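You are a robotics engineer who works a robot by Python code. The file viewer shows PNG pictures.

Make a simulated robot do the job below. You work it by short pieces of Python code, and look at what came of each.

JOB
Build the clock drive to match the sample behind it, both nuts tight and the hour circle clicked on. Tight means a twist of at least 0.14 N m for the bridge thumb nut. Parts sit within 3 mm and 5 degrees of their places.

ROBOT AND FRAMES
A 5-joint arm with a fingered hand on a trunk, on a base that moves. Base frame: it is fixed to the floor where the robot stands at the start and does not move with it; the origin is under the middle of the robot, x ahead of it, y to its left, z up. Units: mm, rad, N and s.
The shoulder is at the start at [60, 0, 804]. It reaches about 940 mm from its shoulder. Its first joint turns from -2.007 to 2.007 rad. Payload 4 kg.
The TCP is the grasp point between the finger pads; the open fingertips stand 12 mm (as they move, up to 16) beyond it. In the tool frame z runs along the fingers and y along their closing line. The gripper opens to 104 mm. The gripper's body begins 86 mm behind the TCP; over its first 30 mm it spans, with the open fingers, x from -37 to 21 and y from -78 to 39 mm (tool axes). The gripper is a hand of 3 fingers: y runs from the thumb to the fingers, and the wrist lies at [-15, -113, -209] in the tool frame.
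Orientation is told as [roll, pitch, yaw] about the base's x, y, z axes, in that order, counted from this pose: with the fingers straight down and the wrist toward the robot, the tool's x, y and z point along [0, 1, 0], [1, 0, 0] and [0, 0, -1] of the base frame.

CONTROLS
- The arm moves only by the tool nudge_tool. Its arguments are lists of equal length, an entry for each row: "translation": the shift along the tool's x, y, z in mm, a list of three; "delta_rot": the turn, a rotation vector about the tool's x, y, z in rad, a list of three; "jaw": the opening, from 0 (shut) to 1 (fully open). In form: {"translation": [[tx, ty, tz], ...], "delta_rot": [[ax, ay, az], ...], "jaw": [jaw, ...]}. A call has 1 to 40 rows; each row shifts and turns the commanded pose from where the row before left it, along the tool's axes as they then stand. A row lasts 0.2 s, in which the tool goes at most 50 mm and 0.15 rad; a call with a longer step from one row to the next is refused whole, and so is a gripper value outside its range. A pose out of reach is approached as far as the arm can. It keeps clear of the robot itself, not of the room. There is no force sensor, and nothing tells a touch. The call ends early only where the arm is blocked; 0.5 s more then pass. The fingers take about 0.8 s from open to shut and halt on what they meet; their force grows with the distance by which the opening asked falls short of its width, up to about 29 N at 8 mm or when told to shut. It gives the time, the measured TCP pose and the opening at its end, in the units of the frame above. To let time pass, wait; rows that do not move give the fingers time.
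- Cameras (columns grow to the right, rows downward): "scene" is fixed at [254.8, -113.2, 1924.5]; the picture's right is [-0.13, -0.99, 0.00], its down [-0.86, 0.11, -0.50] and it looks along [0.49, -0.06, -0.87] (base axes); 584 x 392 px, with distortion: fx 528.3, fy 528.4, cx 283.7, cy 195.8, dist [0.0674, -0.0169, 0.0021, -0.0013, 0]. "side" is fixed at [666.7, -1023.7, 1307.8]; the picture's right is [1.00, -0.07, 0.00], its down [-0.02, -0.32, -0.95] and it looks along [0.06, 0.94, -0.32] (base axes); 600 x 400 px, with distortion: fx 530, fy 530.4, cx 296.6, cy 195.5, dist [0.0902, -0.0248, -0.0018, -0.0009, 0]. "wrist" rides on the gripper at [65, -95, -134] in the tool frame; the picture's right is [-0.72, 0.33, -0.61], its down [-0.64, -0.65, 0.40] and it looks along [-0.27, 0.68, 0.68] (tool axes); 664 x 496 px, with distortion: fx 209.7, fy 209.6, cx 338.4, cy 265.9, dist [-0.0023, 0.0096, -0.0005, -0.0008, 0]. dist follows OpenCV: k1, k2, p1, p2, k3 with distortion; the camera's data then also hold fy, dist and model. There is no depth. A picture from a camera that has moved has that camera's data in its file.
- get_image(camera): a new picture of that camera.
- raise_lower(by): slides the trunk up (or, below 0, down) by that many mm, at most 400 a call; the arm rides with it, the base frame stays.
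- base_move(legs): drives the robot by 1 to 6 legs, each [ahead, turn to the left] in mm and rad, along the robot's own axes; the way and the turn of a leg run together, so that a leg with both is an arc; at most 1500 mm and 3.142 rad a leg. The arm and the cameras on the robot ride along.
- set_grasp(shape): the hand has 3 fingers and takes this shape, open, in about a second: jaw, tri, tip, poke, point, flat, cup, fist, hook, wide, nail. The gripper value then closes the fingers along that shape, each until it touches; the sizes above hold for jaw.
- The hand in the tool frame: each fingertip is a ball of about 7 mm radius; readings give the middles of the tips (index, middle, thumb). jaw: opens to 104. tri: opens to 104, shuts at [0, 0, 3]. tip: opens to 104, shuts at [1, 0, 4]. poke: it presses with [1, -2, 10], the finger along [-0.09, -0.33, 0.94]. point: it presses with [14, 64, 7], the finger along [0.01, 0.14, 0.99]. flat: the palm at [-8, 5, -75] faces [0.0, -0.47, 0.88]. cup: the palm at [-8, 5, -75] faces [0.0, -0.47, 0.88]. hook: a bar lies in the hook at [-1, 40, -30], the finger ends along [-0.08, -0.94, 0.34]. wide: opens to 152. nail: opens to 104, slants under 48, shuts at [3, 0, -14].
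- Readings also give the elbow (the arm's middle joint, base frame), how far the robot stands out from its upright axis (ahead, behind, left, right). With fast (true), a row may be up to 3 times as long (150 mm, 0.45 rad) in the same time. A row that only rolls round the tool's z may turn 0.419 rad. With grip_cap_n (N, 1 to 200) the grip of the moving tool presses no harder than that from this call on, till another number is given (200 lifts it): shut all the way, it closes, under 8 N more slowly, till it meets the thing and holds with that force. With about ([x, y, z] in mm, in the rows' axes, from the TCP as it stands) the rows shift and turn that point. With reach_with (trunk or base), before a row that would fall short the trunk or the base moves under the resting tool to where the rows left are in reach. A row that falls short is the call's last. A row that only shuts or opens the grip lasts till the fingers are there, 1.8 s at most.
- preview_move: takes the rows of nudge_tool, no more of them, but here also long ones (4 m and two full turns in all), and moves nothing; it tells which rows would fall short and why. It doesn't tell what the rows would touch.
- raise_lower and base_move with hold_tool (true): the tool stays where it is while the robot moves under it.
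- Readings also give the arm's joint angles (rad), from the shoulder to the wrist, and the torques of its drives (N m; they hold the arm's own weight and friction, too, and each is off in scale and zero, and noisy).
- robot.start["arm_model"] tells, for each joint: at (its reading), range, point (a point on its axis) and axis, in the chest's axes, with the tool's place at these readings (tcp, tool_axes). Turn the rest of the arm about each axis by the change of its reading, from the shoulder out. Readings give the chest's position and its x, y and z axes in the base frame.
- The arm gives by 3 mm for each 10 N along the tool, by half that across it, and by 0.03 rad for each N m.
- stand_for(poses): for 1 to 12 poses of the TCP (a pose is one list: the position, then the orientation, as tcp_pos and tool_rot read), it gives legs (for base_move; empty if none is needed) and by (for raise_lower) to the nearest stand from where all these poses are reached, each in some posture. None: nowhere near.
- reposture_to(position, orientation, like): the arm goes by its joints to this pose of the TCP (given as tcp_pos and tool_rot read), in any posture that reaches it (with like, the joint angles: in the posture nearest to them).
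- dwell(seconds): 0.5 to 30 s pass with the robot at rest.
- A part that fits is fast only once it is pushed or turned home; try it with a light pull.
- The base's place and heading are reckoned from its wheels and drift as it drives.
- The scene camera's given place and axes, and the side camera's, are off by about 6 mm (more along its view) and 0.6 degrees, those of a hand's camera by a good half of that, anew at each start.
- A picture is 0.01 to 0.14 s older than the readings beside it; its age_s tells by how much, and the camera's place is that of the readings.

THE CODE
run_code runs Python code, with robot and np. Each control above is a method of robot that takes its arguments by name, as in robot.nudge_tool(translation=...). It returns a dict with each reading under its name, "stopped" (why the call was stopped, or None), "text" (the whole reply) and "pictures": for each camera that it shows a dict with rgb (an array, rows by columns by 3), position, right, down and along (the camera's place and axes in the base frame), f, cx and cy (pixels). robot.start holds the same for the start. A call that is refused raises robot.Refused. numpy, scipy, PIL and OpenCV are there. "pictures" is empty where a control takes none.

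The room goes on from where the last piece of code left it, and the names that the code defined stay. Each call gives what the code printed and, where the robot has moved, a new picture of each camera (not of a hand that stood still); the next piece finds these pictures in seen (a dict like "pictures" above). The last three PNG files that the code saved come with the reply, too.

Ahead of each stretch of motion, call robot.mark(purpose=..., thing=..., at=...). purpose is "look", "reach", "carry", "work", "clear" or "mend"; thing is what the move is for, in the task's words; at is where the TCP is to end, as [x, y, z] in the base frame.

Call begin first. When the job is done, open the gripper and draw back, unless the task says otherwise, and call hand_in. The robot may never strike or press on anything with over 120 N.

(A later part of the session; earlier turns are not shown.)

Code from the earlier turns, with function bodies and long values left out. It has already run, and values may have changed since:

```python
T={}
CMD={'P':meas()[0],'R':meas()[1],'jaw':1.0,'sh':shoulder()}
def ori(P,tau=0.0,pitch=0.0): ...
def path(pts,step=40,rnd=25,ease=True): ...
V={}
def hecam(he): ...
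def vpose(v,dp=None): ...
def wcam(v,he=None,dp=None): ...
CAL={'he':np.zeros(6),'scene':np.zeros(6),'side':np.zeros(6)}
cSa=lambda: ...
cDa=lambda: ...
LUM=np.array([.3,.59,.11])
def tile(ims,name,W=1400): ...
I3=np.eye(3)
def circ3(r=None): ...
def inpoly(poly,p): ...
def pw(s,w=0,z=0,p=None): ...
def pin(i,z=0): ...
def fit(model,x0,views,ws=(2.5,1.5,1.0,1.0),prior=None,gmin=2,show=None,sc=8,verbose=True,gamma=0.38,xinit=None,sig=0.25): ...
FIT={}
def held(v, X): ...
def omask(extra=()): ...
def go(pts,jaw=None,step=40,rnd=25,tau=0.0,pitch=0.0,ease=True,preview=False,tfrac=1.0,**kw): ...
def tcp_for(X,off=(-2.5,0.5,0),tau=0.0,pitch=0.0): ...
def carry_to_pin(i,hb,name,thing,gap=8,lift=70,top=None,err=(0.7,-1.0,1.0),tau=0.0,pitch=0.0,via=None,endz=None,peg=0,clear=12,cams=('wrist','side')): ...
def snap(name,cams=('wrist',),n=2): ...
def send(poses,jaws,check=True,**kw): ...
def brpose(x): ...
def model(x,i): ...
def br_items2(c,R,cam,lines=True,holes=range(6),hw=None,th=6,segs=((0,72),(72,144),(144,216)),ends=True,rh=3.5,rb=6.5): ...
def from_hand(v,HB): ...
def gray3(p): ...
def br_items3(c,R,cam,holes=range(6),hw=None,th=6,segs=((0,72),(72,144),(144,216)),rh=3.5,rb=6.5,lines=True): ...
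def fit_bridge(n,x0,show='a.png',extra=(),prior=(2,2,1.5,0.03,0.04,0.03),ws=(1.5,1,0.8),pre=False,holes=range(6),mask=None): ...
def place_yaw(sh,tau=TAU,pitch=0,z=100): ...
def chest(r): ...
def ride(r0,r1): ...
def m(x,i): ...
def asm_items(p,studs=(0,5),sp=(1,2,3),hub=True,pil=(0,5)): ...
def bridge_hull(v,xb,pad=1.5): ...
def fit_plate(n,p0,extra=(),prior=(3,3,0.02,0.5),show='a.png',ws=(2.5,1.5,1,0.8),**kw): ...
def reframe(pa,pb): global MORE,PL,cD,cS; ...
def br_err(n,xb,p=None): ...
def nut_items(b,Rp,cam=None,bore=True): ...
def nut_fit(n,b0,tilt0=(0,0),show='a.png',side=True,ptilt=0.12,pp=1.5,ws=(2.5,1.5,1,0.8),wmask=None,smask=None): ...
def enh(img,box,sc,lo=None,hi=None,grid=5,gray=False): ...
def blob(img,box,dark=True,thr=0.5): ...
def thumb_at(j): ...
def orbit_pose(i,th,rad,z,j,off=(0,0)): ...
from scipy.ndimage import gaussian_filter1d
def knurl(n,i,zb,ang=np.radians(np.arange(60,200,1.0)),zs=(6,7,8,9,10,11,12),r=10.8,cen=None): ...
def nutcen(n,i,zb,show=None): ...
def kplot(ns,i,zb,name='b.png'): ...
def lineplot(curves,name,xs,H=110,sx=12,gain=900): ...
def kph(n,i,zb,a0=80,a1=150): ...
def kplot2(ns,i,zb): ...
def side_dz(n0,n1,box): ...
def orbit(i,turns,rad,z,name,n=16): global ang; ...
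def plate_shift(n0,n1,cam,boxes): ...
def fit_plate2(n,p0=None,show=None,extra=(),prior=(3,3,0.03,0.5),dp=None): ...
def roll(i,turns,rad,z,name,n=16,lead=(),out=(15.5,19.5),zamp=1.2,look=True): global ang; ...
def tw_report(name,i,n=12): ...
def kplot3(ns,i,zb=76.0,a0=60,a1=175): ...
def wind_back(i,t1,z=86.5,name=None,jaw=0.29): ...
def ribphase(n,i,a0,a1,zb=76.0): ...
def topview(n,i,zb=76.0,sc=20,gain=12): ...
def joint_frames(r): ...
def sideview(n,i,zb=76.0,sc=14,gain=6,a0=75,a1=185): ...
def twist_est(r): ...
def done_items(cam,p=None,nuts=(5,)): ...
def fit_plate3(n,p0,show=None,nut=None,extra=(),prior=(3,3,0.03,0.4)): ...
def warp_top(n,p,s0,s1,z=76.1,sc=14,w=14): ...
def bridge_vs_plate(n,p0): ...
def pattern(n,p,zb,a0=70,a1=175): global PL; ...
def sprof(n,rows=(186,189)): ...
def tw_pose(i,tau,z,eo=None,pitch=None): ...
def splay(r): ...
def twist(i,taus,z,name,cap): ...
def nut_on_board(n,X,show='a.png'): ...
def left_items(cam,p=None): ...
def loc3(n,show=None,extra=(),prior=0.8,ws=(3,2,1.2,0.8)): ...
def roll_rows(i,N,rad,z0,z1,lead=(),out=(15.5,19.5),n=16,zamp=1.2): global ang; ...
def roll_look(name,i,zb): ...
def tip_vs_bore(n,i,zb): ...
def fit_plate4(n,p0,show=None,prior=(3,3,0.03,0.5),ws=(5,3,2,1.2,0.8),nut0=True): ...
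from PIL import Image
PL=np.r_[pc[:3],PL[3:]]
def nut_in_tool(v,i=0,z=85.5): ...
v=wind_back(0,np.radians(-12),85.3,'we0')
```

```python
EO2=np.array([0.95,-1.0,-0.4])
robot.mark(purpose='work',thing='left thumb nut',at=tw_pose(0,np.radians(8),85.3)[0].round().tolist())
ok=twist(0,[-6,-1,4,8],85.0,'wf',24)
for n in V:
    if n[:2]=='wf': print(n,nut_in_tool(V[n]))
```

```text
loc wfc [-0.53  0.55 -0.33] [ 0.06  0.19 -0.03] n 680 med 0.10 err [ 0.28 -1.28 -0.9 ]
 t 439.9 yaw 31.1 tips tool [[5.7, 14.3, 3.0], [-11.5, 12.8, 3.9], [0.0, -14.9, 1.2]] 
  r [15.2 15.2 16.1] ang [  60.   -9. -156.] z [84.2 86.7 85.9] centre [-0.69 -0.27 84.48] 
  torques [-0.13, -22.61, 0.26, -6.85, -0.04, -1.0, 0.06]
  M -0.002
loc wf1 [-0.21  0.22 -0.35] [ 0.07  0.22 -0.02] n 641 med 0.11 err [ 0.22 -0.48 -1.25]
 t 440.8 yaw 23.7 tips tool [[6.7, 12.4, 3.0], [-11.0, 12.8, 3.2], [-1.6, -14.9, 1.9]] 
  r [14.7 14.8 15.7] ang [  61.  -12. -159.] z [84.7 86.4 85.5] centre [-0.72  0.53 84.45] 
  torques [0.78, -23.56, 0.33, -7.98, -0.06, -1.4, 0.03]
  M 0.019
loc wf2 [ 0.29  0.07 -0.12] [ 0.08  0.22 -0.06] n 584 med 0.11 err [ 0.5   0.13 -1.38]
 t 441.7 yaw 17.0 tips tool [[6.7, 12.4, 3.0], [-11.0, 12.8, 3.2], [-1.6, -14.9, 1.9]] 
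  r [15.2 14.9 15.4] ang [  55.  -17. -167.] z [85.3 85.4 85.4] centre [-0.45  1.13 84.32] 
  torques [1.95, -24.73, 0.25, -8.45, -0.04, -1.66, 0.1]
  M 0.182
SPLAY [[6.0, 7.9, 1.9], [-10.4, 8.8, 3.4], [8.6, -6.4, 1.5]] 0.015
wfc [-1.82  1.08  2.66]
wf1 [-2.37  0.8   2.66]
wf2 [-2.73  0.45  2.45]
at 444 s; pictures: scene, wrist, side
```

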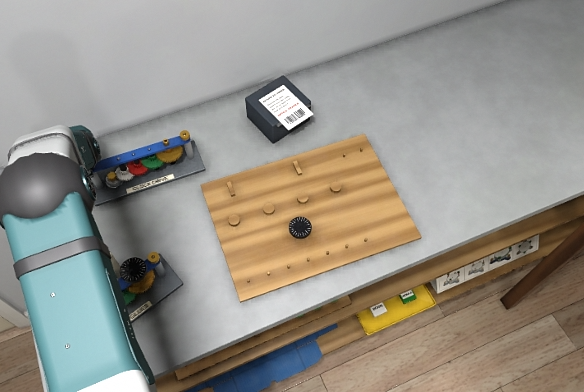

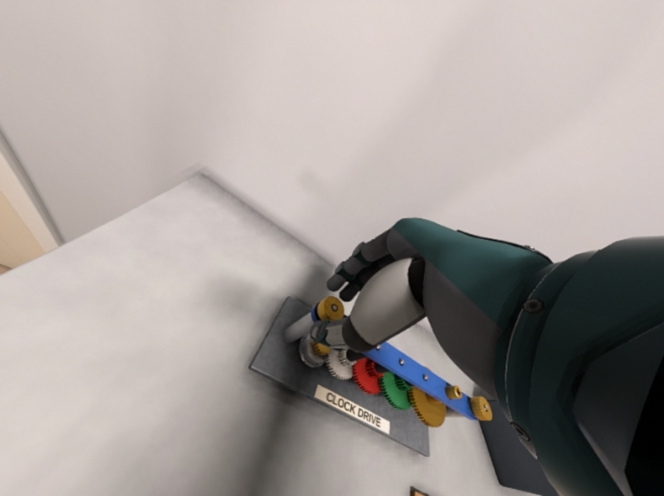

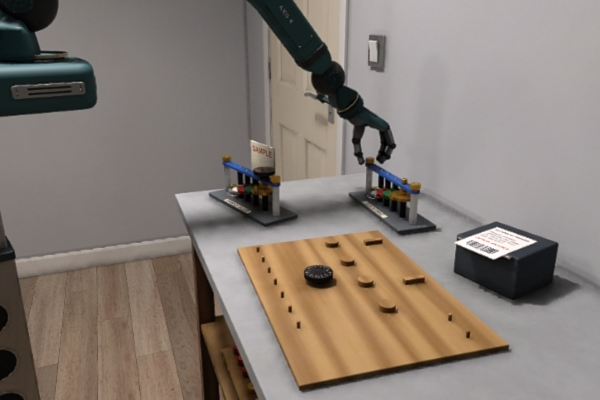

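```python
v=snap('wg0',('wrist','side'),n=24); print(v['r']['fingertips'],v['r']['joint torques'],v['r']['tcp_pos'],CMD['P'])
pc=fit_plate4('wg0',PL,show='a.png')
```

```text
[[6.1, 22.6, 3.9], [-11.3, 21.0, 4.1], [-0.9, -24.0, 2.1]] [-0.38, -22.03, 0.11, -6.36, -0.06, -0.81, 0.0] [950.6, 228.0, 960.0] [949.04 228.19 961.3 ]
wg0 yaw 14.13 z 871.89 pin0 [948.01 225.3 ] pin4 [990.01  58.5 ] pin5 [1000.75   15.83] cam turn [-0.01  0.15 -0.  ] {'n': 619, 'med': np.float64(0.1253008714340694)}
at 444 s; pictures: a.png
```

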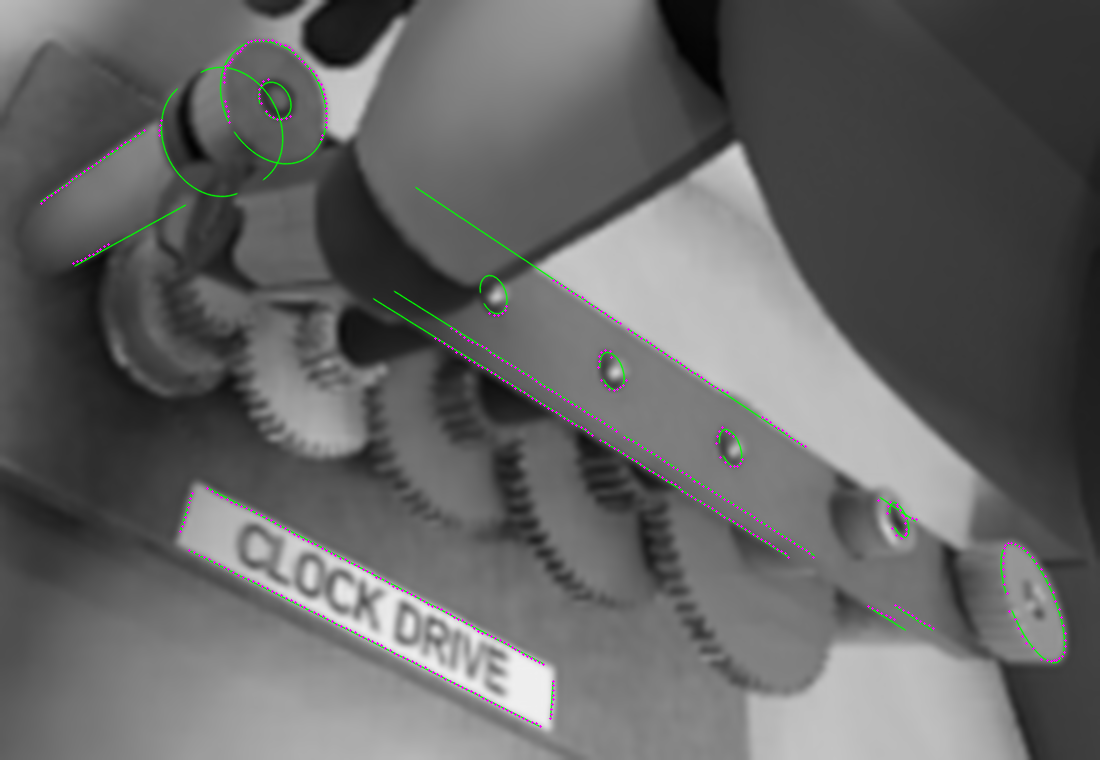

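```python
PLa=PL.copy(); PLb=np.r_[pc[:3],PL[3:]]
res={}
for n in ['wa0','wa1','wb2','wc0','we0','wg0']:
    PL=PLb if n=='wg0' else PLa
    if 'dp' not in V[n]: loc3(n)
    cam=wcam(V[n]); d=cam.C-pin(0,85); az=np.degrees(np.arctan2(d[1],d[0]))
    out=[]
    for a0,a1 in [(az-70,az-10),(az-60,az+0),(az-50,az+20)]:
        out.append(ribphase(n,0,int(a0),int(a1)))
    print(n,'cam az %.0f'%az,out,'tip',tip_vs_bore(n,0,76.0))
    a,K=knurl(n,0,76.0,ang=np.radians(np.arange(60,220,0.5)),zs=np.arange(1,14,0.25),cen=nutcen(n,0,76.0)); res[n]=K
PL=PLb
ims=[]
for n,K in res.items():
    k=np.log(np.maximum(K,0.1)); k=k-gaussian_filter1d(k,12,axis=1); im=np.clip(128+k*900,0,255).astype(np.uint8)[::-1]
    ims.append(np.repeat(np.array(Image.fromarray(im).resize((1280,150),Image.BICUBIC))[...,None],3,2))
tile(ims,'a.png',W=1300)
```

```text
loc wa0 [ 0.   -0.03  0.22] [ 0.01  0.19 -0.01] n 672 med 0.10 err [ 2.03 -1.32 -1.5 ]
wa0 cam az 170 [(7.5, 0.9), (8.0, 1.3), (7.9, 1.9)] tip (np.float64(0.2), np.float64(0.24))
wa1 cam az 170 [(13.3, 0.9), (12.5, 1.0), (11.9, 1.6)] tip (np.float64(0.11), np.float64(0.22))
wb2 cam az 163 [(8.2, 1.2), (8.4, 1.4), (8.3, 1.5)] tip (np.float64(0.07), np.float64(0.26))
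wc0 cam az 171 [(12.0, 0.9), (12.5, 1.3), (11.7, 1.6)] tip (np.float64(0.07), np.float64(0.22))
we0 cam az 170 [(14.8, 0.8), (13.2, 0.9), (12.6, 1.5)] tip (np.float64(0.15), np.float64(0.22))
loc wg0 [ 0.11 -0.13  0.12] [ 0.04  0.18 -0.03] n 557 med 0.10 err [ 1.99 -0.51 -0.85]
wg0 cam az 161 [(0.6, 1.4), (1.0, 1.6), (1.9, 1.1)] tip (np.float64(0.19), np.float64(0.25))
at 444 s; pictures: a.png
```

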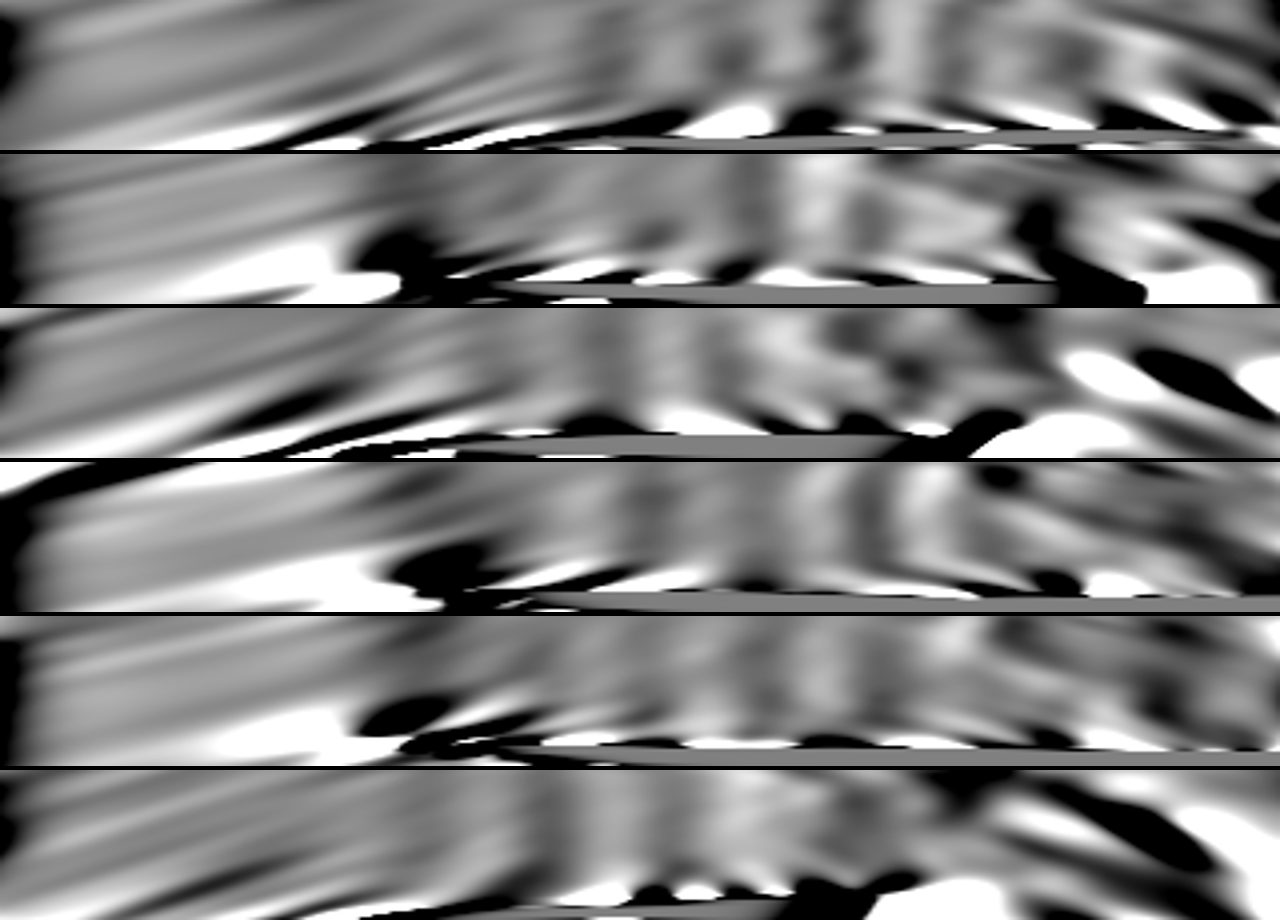

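```python
v=snap('h0',('scene','side'),n=24)
tile([enh(v['scene']['avg'],(280,208,320,248),12,grid=0),enh(v['scene']['avg'],(112,248,162,298),10,grid=0),enh(v['side']['avg'],(296,256,342,296),12,grid=0),enh(v['side']['avg'],(242,155,288,195),12,grid=0)],'a.png',W=1200)
```

```text
at 444 s; pictures: a.png
```

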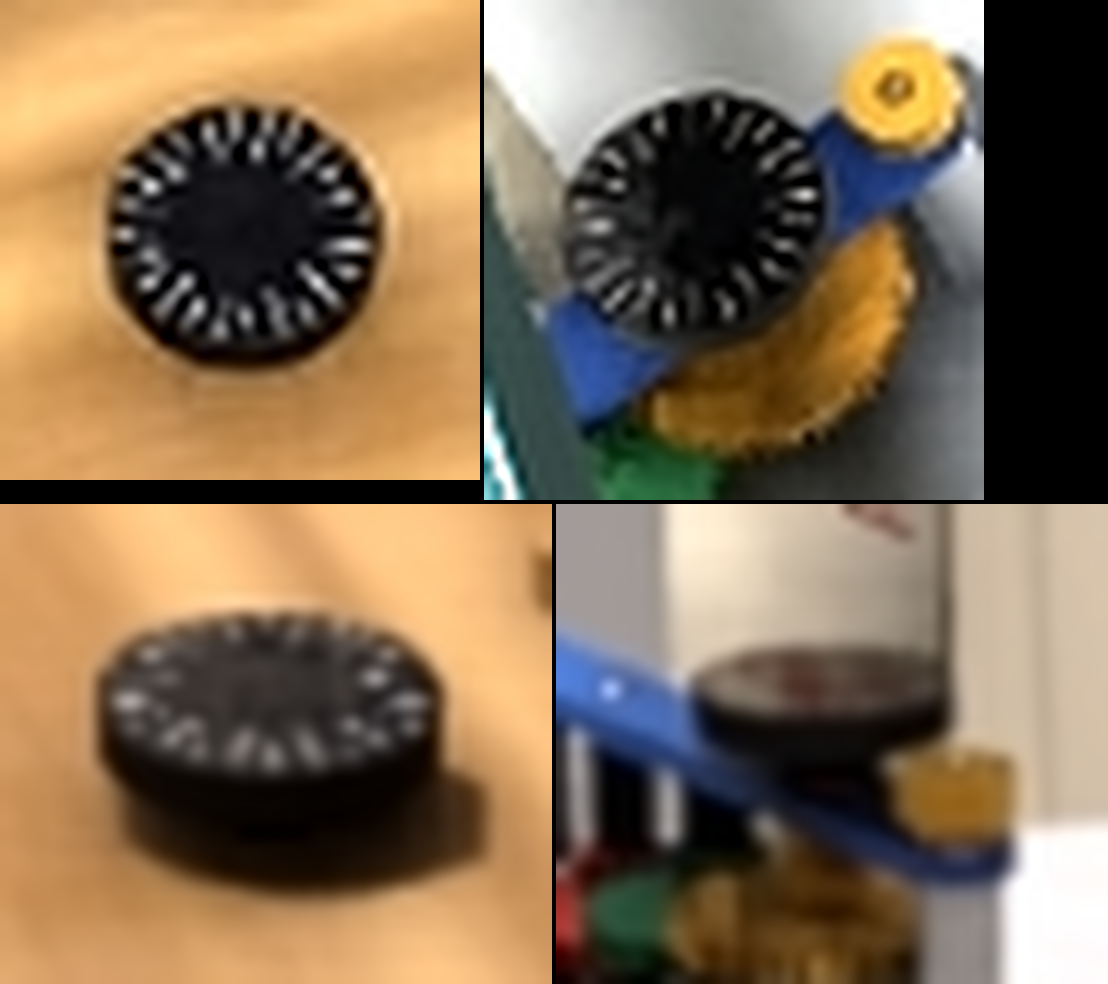

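```python
X=T['hour'].copy(); off=(-2.6,0.4,3.8)
G=tcp_for(X+[0,0,-3.8],off); print(G)
P=CMD['P'].copy(); H=G+[0,0,42]-np.array((0.3,-0.5,0.6))
robot.mark(purpose='reach',thing='hour circle',at=G.round().tolist())
d=(P-H)[:2]; d/=np.linalg.norm(d)
up=[P+[0,0,4],P+[0,0,13],P+[0,-1,26]]
keep=CMD['P']; CMD['P']=up[-1]
ps=path([P+[-12,-25,46],np.r_[H[:2]+75*d,972],H],42,70); CMD['P']=keep
t0,p0=CMD['tau'],CMD['pitch']; n=len(ps)
poses=[(q,ori(q,t0,p0)) for q in up]+[(q,ori(q,t0*(1-min(1,(k+1)/(0.6*n))),p0*(1-min(1,(k+1)/(0.6*n))))) for k,q in enumerate(ps)]
jaws=[0.30,0.32,0.34]+[0.34+(0.64-0.34)*min(1,(k+1)/(0.7*n)) for k in range(n)]
print(len(poses)); print(np.array([p[0] for p in poses]).round())
r=send(poses,jaws); CMD['tau']=CMD['pitch']=0.0
v=snap('h1',('wrist',),n=10); print('err',vpose(v)[0]-CMD['P'])
Image.fromarray(v['wrist']['rgb']).resize((1328,992),Image.LANCZOS).save('b.png')
```

```text
[ 774.68 -211.61  884.64]
17
[[ 949.  228.  965.]
 [ 949.  228.  974.]
 [ 949.  227.  987.]
 [ 944.  217.  996.]
 [ 933.  193. 1006.]
 [ 918.  155. 1002.]
 [ 903.  116.  998.]
 [ 888.   78.  994.]
 [ 873.   40.  991.]
 [ 858.    2.  987.]
 [ 843.  -36.  983.]
 [ 828.  -75.  979.]
 [ 813. -113.  974.]
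 [ 799. -150.  963.]
 [ 785. -183.  944.]
 [ 778. -203.  931.]
 [ 774. -211.  926.]]
t 448.1 tcp [ 774.2 -210.9  924.4] err [-0.18  0.21 -1.64] rot err(deg) [-0.17  0.11  0.14] w 66.2 stop None
err [ 0.25  0.14 -1.43]
at 448 s; pictures: scene, wrist, side, b.png
```

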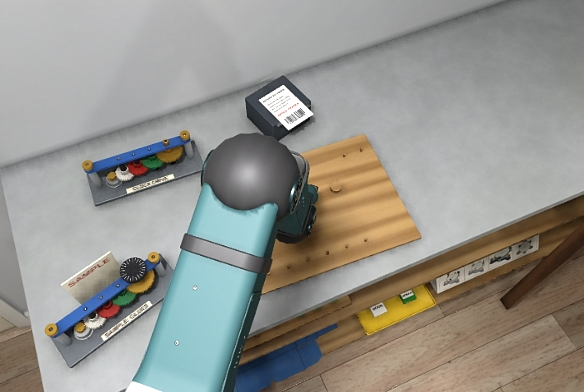

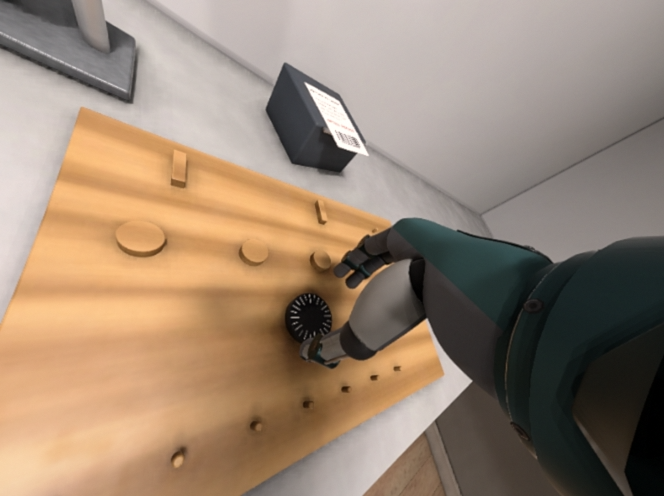

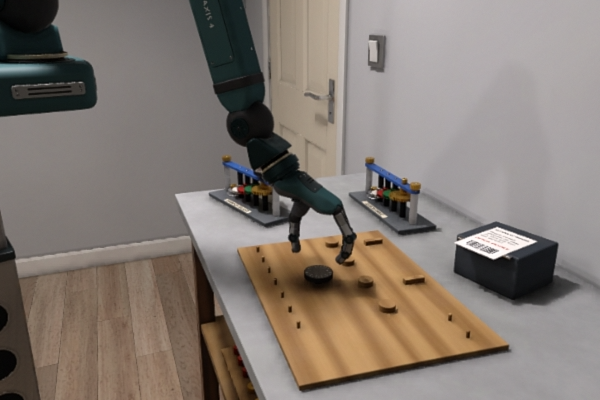

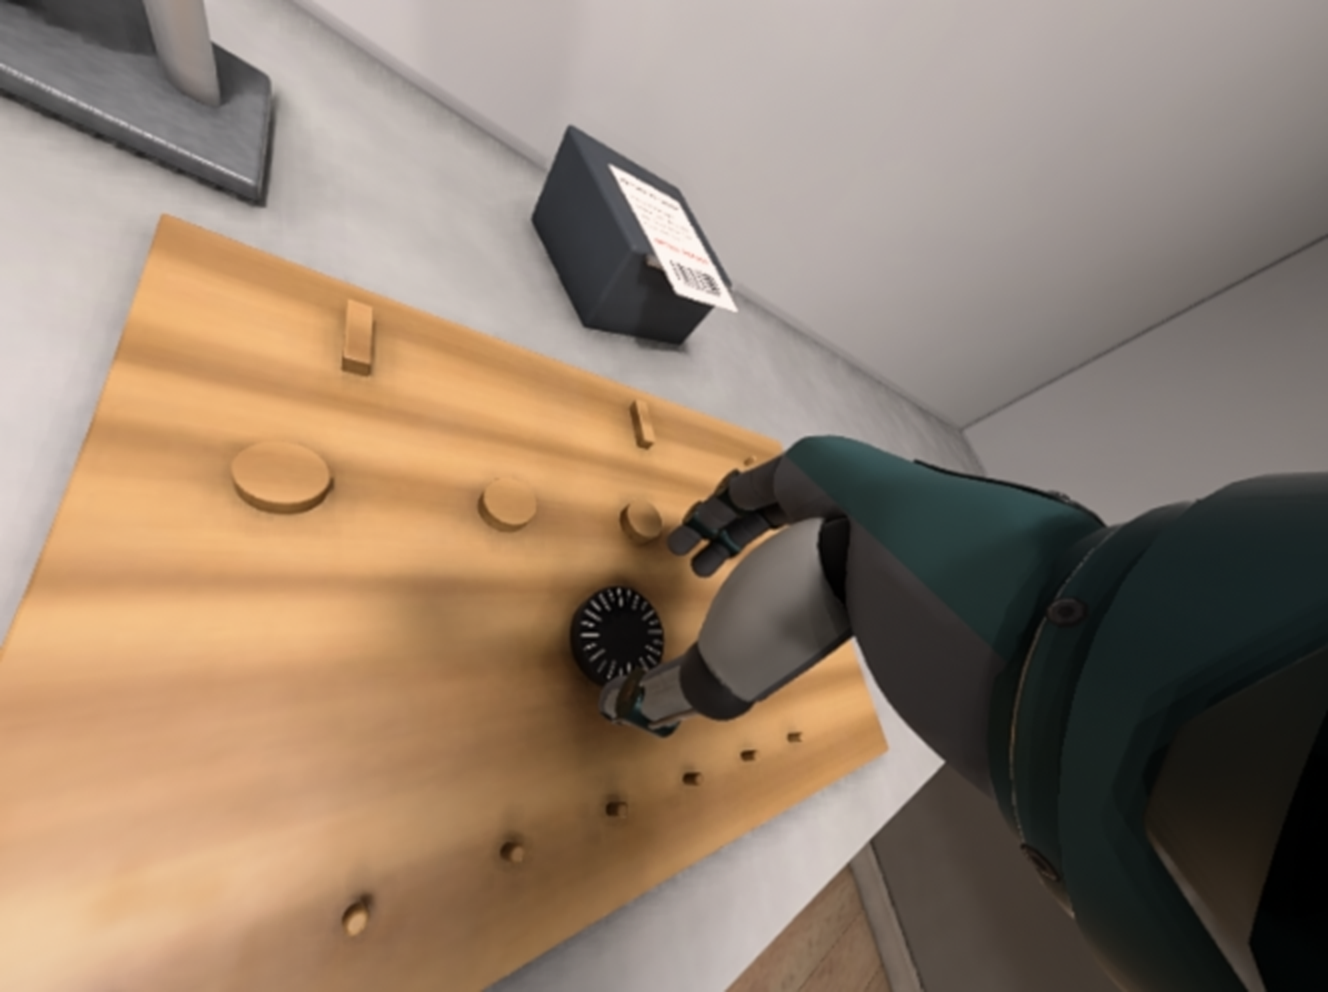

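```python
v=V['h1']; hcm=hecam(CAL['he']); tp=hcm.proj(v['r']['fingertips'][2]); print(tp)
def hour_model(c,R=I3,r=25.0,th=8.0): return [(c,R,r,-th,0,'sil',LUM)]
thm=lambda p:~inpoly(np.array([[296,340],[312,333],[340,318],[360,330],[340,375],[296,365]]),p)
x,sd=fit(lambda x,i:hour_model(x[:3],I3,x[3],x[4]),np.r_[T['hour'],25,8],[(wcam(v),gray3(v['wrist']),thm)],ws=(3,2,1.2,1),prior=[3,3,0.4,1,1],show='a.png',sc=14,gmin=2)
HX=x[:3].copy(); print(HX-T['hour'], held(v,HX))
# check with the side camera
xs,sds=fit(lambda x,i:hour_model(x[:3],I3,x[3],x[4]),np.r_[T['hour'],25,8],[(cDa(),gray3(V['h0']['side']),None),(cSa(),gray3(V['h0']['scene']),None)],ws=(2,1.2,1),prior=[3,3,1,1,1],show='b.png',sc=12,gmin=2)
```

```text
[309.82 349.24]
fit [774.276, -215.096, 884.666, 25.291, 8.475] sd [0.346, 0.278, 0.398, 0.225, 0.749] n 88 med 0.12
[ 0.42 -0.99  0.02] [-3.97  1.47 39.94]
fit [773.432, -213.809, 885.908, 25.074, 8.88] sd [0.135, 0.156, 0.186, 0.13, 0.529] n 142 med 0.12
at 448 s; pictures: a.png, b.png
```

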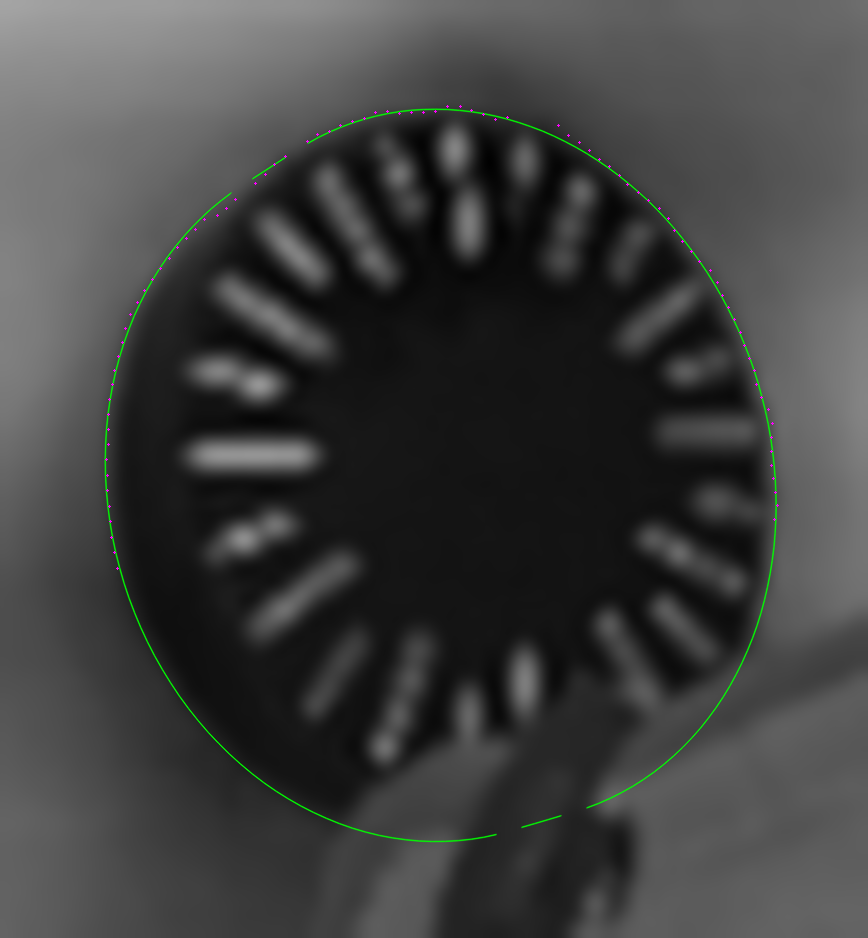

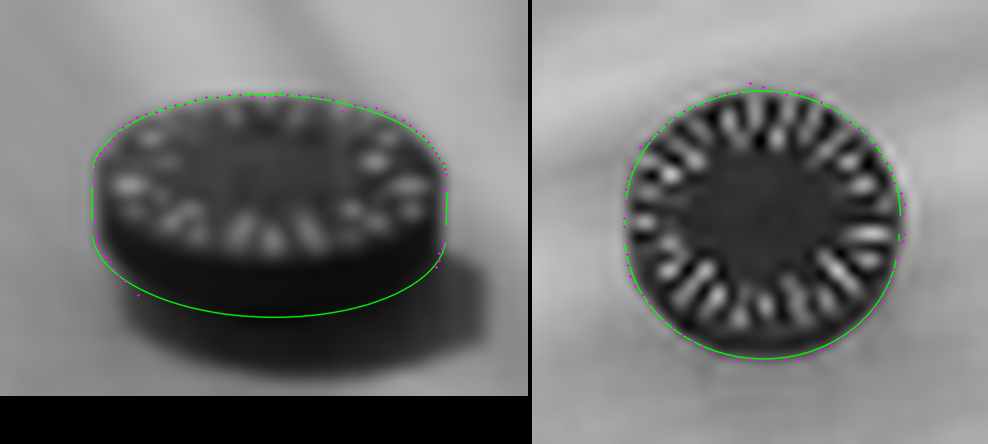

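```python
HX=np.array([774.15,-214.8,885.0])
G=tcp_for(HX+[0,0,-3.9],(-2.6,0.3,3.7))-np.array([0.2,0.0,-0.2])
go([G+[0,0,14],G],step=16,jaw=0.57,rnd=6)
v=snap('h2',('wrist','side'),n=10); print('err',vpose(v)[0]-CMD['P'],held(v,HX),v['r']['fingertips'])
x,sd=fit(lambda x,i:hour_model(x[:3],I3,25.2,8.4),HX,[(wcam(v),gray3(v['wrist']),lambda p:omask()(p))],ws=(3,2,1.2,1),prior=[3,3,0.4],show='a.png',sc=12,gmin=2); print(held(v,x))
```

```text
t 449.5 tcp [ 774.5 -212.6  881.6] err [-0.36 -0.25 -3.4 ] rot err(deg) [-0.11 -0.    0.05] w 59.0 stop None
err [-0.52 -0.08 -3.61] [-2.19  0.91 -3.61] [[5.2, 36.0, 3.2], [-10.6, 37.0, 3.8], [0.2, -37.8, 3.1]]
fit [773.574, -215.237, 885.009] sd [0.32, 0.297, 0.398] n 39 med 0.07
[-2.85  0.6  -3.62]
at 450 s; pictures: scene, wrist, side, a.png
```

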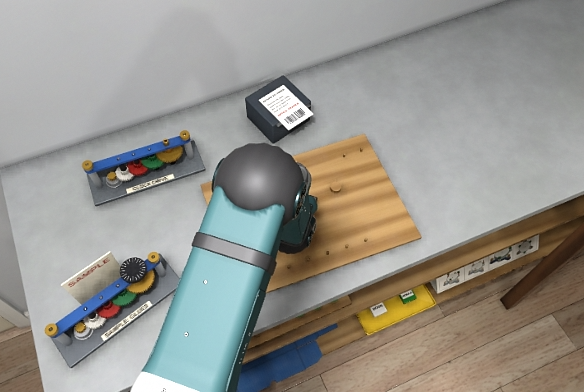

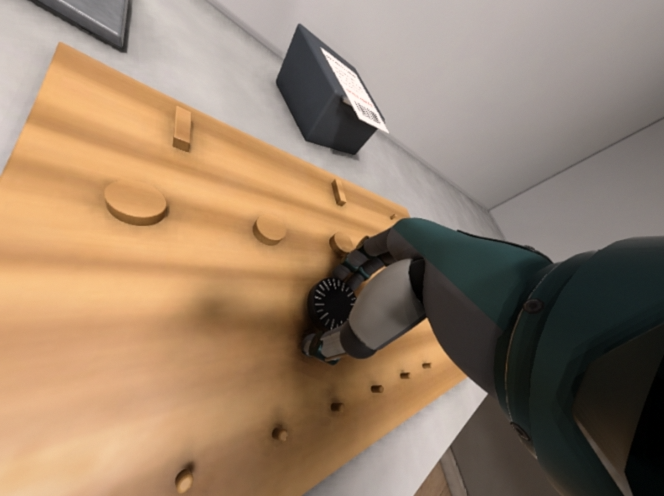

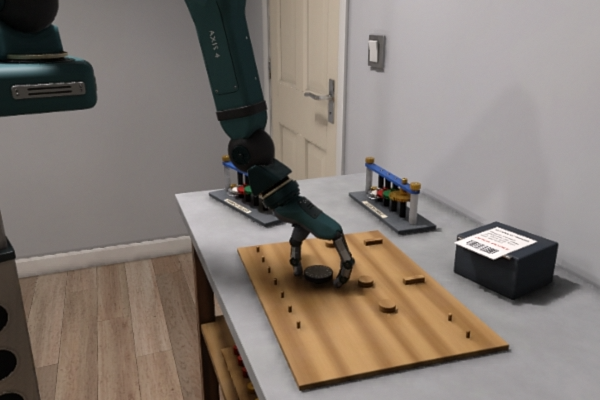

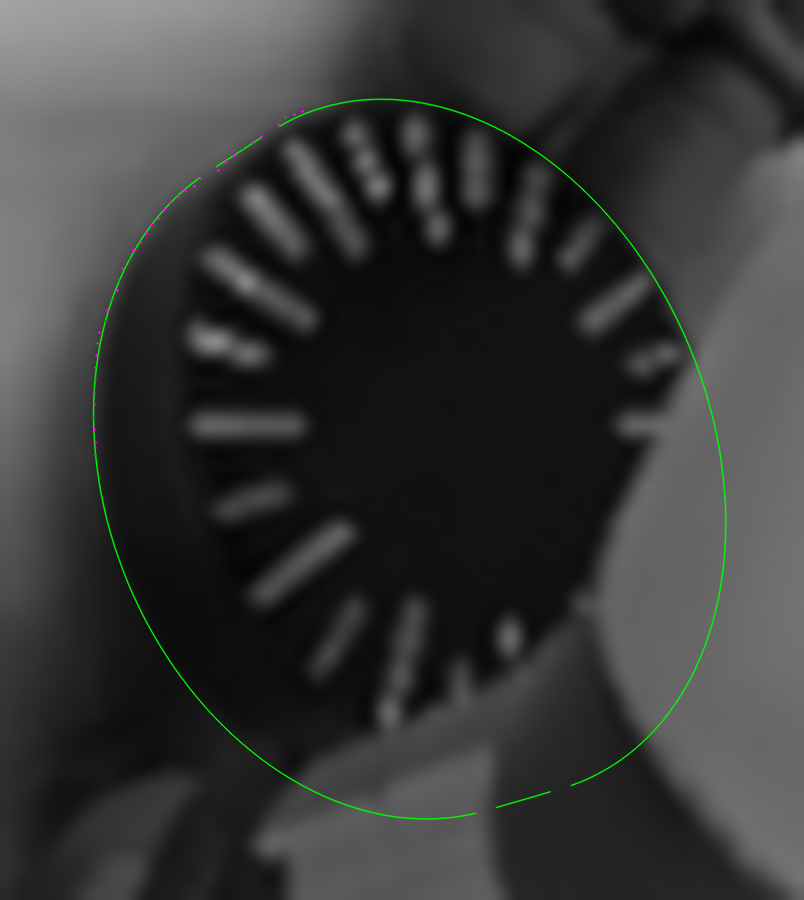

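```python
G=CMD['P']+[0,0,3.3]
r=send([(G,ori(G)),(G,ori(G))],[0.54,0.52],check=False)
v=snap('h3',('wrist',),n=8); print('err',vpose(v)[0]-CMD['P'],held(v,HX),v['r']['fingertips'])
```

```text
t 450.5 tcp [ 773.5 -211.7  885.4] err [-1.36  0.65 -2.9 ] rot err(deg) [-0.11 -0.    0.05] w 53.3 stop None
err [-0.54  0.5  -2.71] [-2.7   1.19  0.59] [[6.2, 34.0, 3.7], [-11.3, 34.2, 4.1], [-0.1, -34.9, 3.3]]
at 451 s; pictures: scene, wrist, side
```

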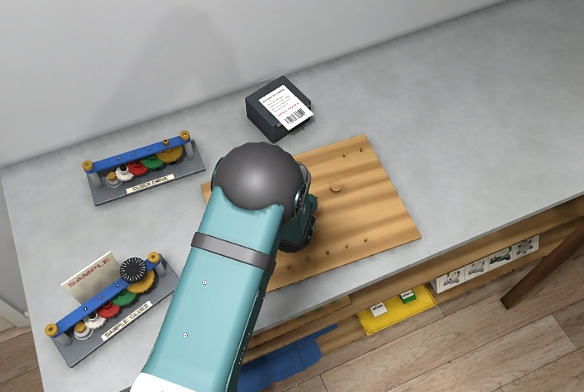

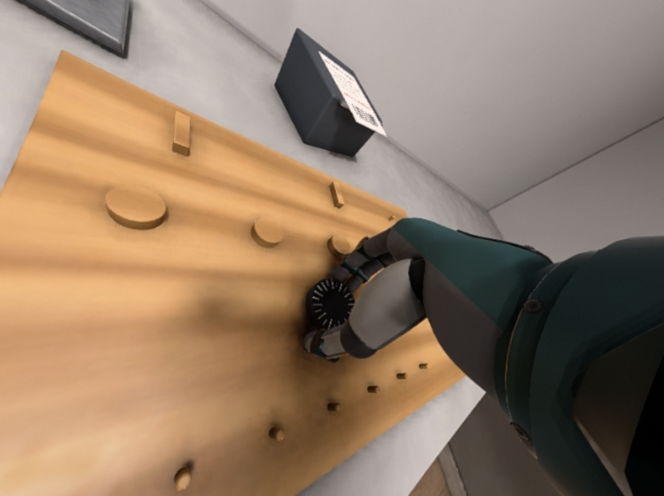

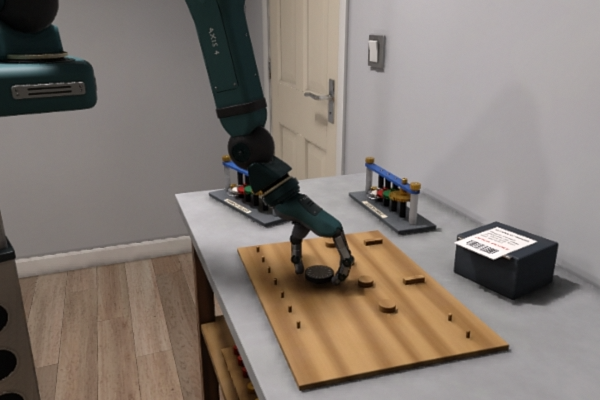

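```python
G=CMD['P']+[0,0,-0.7]
r=send([(G,ori(G)),(G,ori(G))],[0.46,0.0],check=False,grip_cap_n=14)
v=snap('h4',('wrist','side'),n=12); print('err',vpose(v)[0]-CMD['P'],held(v,HX),v['r']['fingertips'],circ3(),v['r']['joint torques'])
tile([enh(V[n]['wrist']['avg'],(295,265,370,345),7,grid=0) for n in ('h3','h4')]+[enh(V[n]['side']['avg'],(286,246,362,296),8,grid=0) for n in ('h2','h4')],'a.png',W=1250)
```

```text
t 451.6 tcp [ 773.4 -211.7  885.6] err [-1.46  0.65 -2.  ] rot err(deg) [-0.11 -0.    0.05] w 43.6 stop None
err [-0.77  0.56 -1.95] [-2.66  1.42  0.65] [[6.3, 30.6, 4.4], [-11.6, 29.7, 3.8], [0.4, -27.7, 2.8]] (array([-1.23,  1.91]), np.float64(29.65836993438164)) [0.05, -19.03, 0.3, -3.13, 0.0, -0.8, 0.03]
at 452 s; pictures: scene, wrist, side, a.png
```

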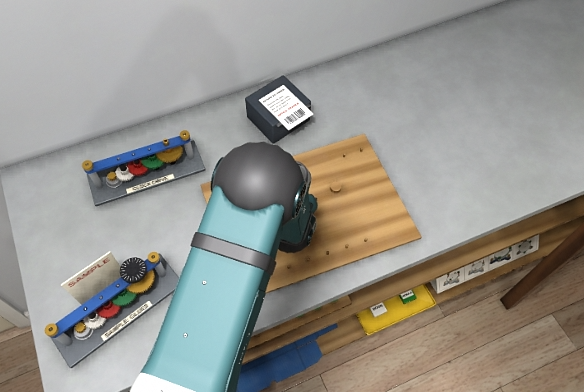

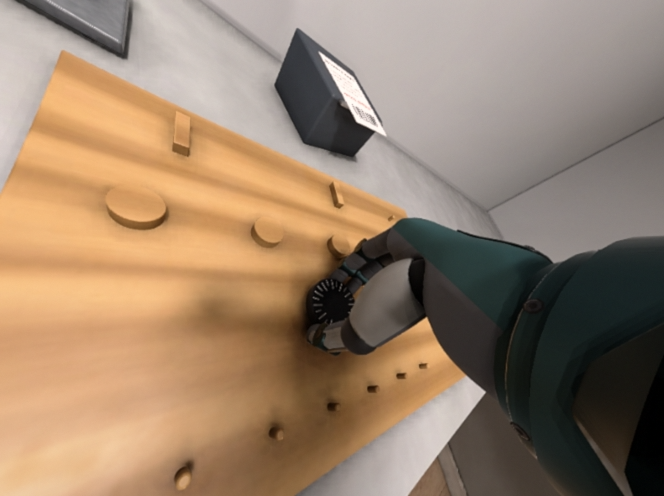

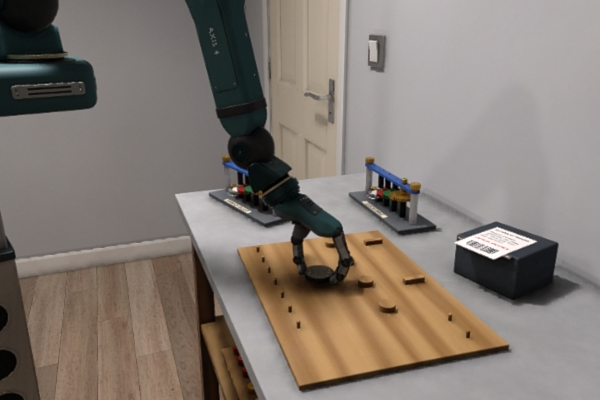

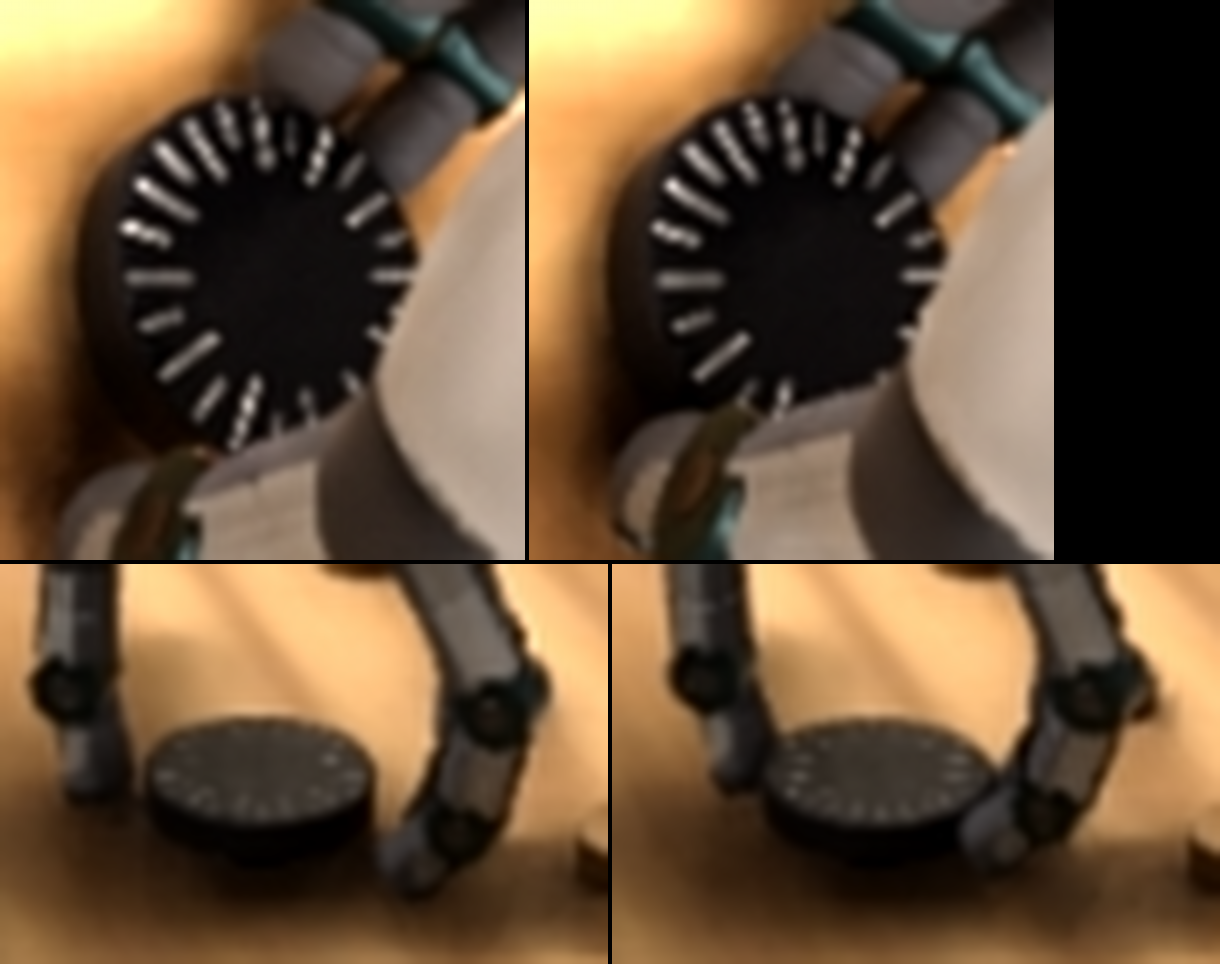

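```python
hb=np.array([-2.75,1.2,17.05])
v=carry_to_pin(4,hb,'h5','hour circle',gap=7,lift=75,top=88,err=(0.7,-0.8,-0.5),peg=11,endz=968.5)
print(vpose(v)[0]-CMD['P'])
Image.fromarray(v['wrist']['rgb']).resize((1328,992),Image.LANCZOS).save('b.png')
```

```text
t 455.3 tcp [989.2  61.3 984.3] err [ 1.18 -0.72 -0.17] rot err(deg) [-0.11 -0.06  0.08] w 42.5 stop None
[[6.8, 29.3, 4.2], [-11.6, 29.7, 3.8], [0.5, -26.8, 3.2]] (array([-3.,  2.]), np.float64(29.008221811331527))
[ 1.51 -1.3  -0.09]
at 455 s; pictures: scene, wrist, side, b.png
```

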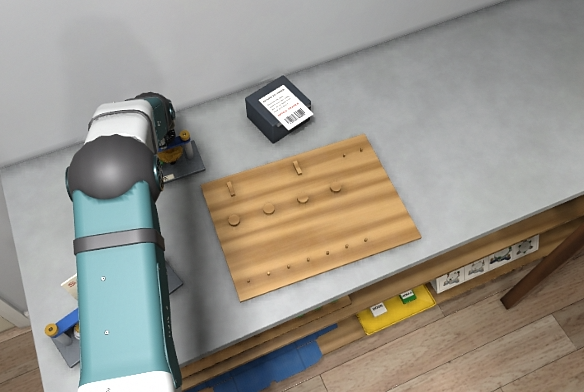

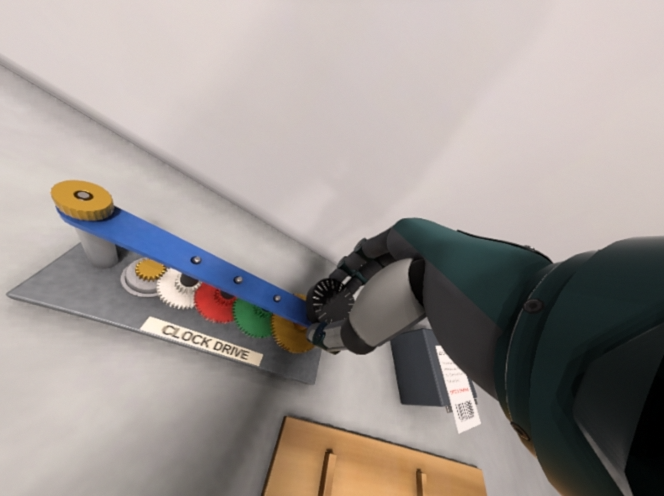

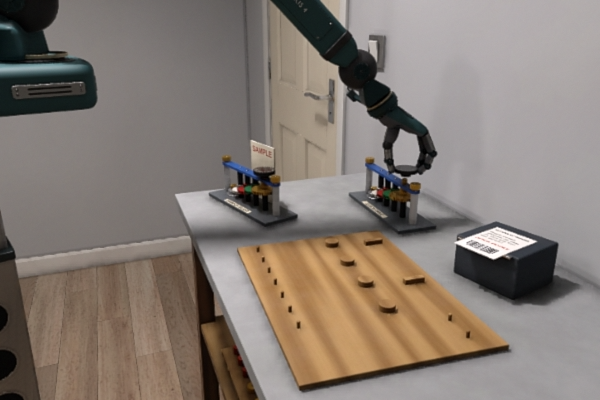

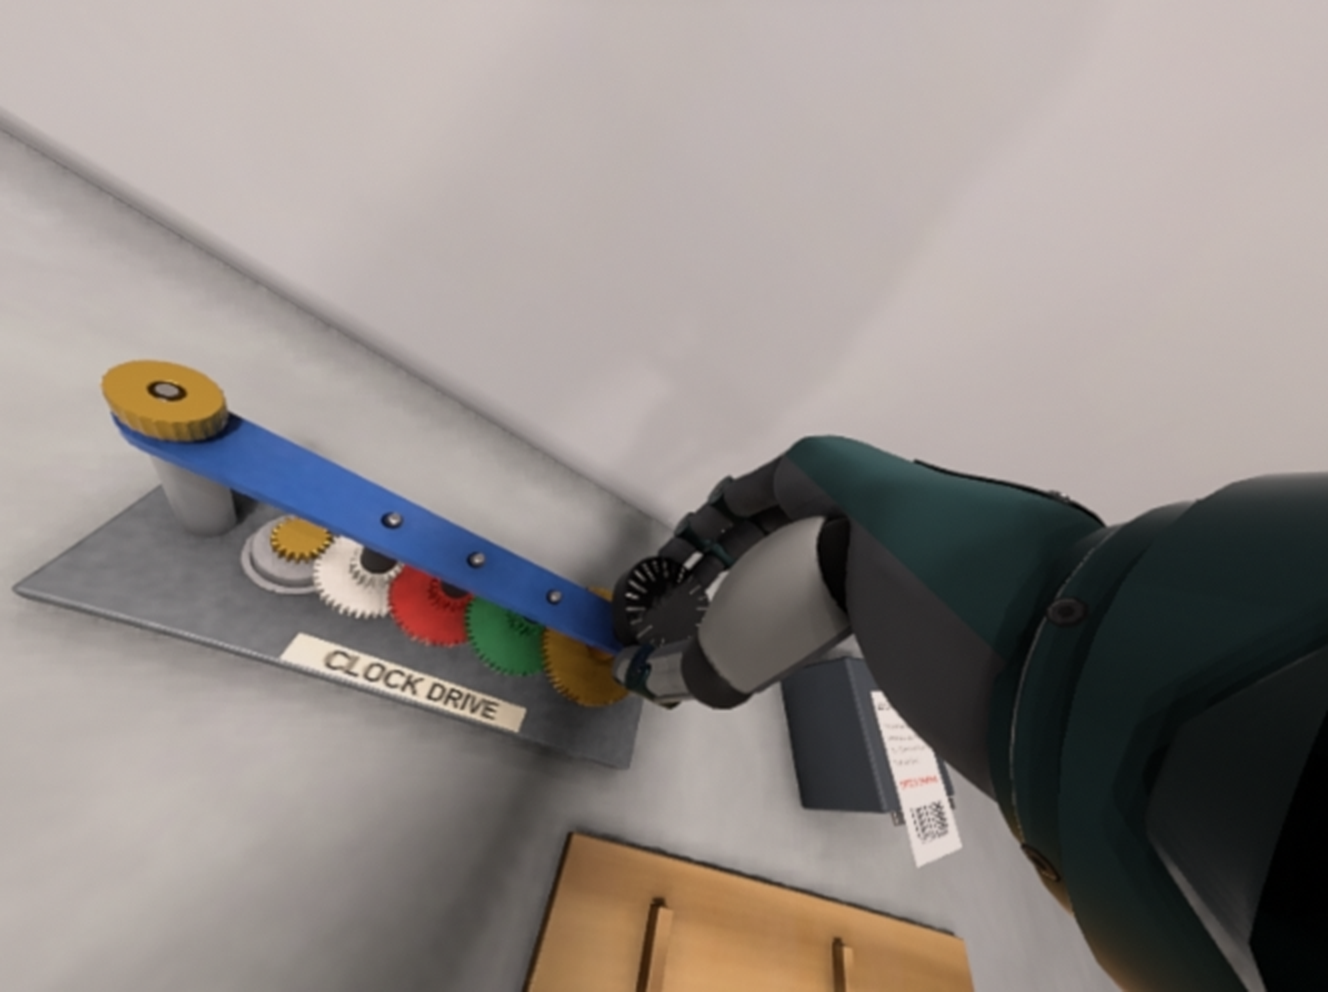

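```python
v=snap('h5',('wrist','side'),n=24)
DISC=np.array([[300,270],[375,270],[375,360],[300,360]])
def fit_plate5(n,p0,show=None,prior=(3,3,0.03,0.4),nut=True):
    v=V[n]; mk=lambda x:np.r_[x[:4],PL[4:]]; camf=lambda x:wcam(v,None,np.r_[0,0,0,x[4:7]]); c0=camf(np.zeros(7))
    def model(x,i):
        it=done_items(c0,mk(x))
        if nut: it+=[(pw(0,0,76,mk(x)),I3,10.8,4,14,'top',None),(pw(0,0,76,mk(x)),I3,3.2,4,14,'top',LUM)]
        return it
    x,sd=fit(model,np.r_[p0[:4],0,0,0],[(camf,gray3(v['wrist']),omask((DISC,)))],ws=(4,3,2,1.2,0.8),prior=list(prior)+[0.003]*3,gmin=1.5,verbose=False,show=show,sc=4)
    p=mk(x); v['dp']=np.r_[0,0,0,x[4:7]]; print(n,'yaw',np.degrees(x[2]).round(2),'z',x[3].round(2),'pin0',pw(0,0,0,p)[:2],'pin4',pw(172,0,0,p)[:2],'cam turn',np.degrees(x[4:]),FIT,'sd',sd[:4]); return p
p5=fit_plate5('h5',PL,show='a.png'); print('hub top in tool',held(v,pw(172,0,88,p5)))
p5b=fit_plate5('h5',PL,nut=False); print('hub top in tool',held(v,pw(172,0,88,p5b)))
tile([enh(V[n]['wrist']['avg'],(295,265,370,345),7,grid=0,lo=0,hi=120) for n in ('h4','h5')]+[enh(V['h5']['side']['avg'],(376,146,442,202),12,grid=0)],'b.png',W=1250)
```

```text
h5 yaw 14.22 z 872.69 pin0 [947.79 225.08] pin4 [990.04  58.35] cam turn [-0.06  0.27 -0.  ] {'n': 931, 'med': np.float64(0.1437377950974046)} sd [0.49 0.17 0.   0.13]
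hub top in tool [-2.36  0.51 23.68]
h5 yaw 14.19 z 872.88 pin0 [947.72 225.26] pin4 [989.9   58.51] cam turn [ 0.01  0.32 -0.  ] {'n': 883, 'med': np.float64(0.13307076311508964)} sd [0.49 0.17 0.   0.19]
hub top in tool [-2.22  0.39 23.49]
at 455 s; pictures: a.png, b.png
```

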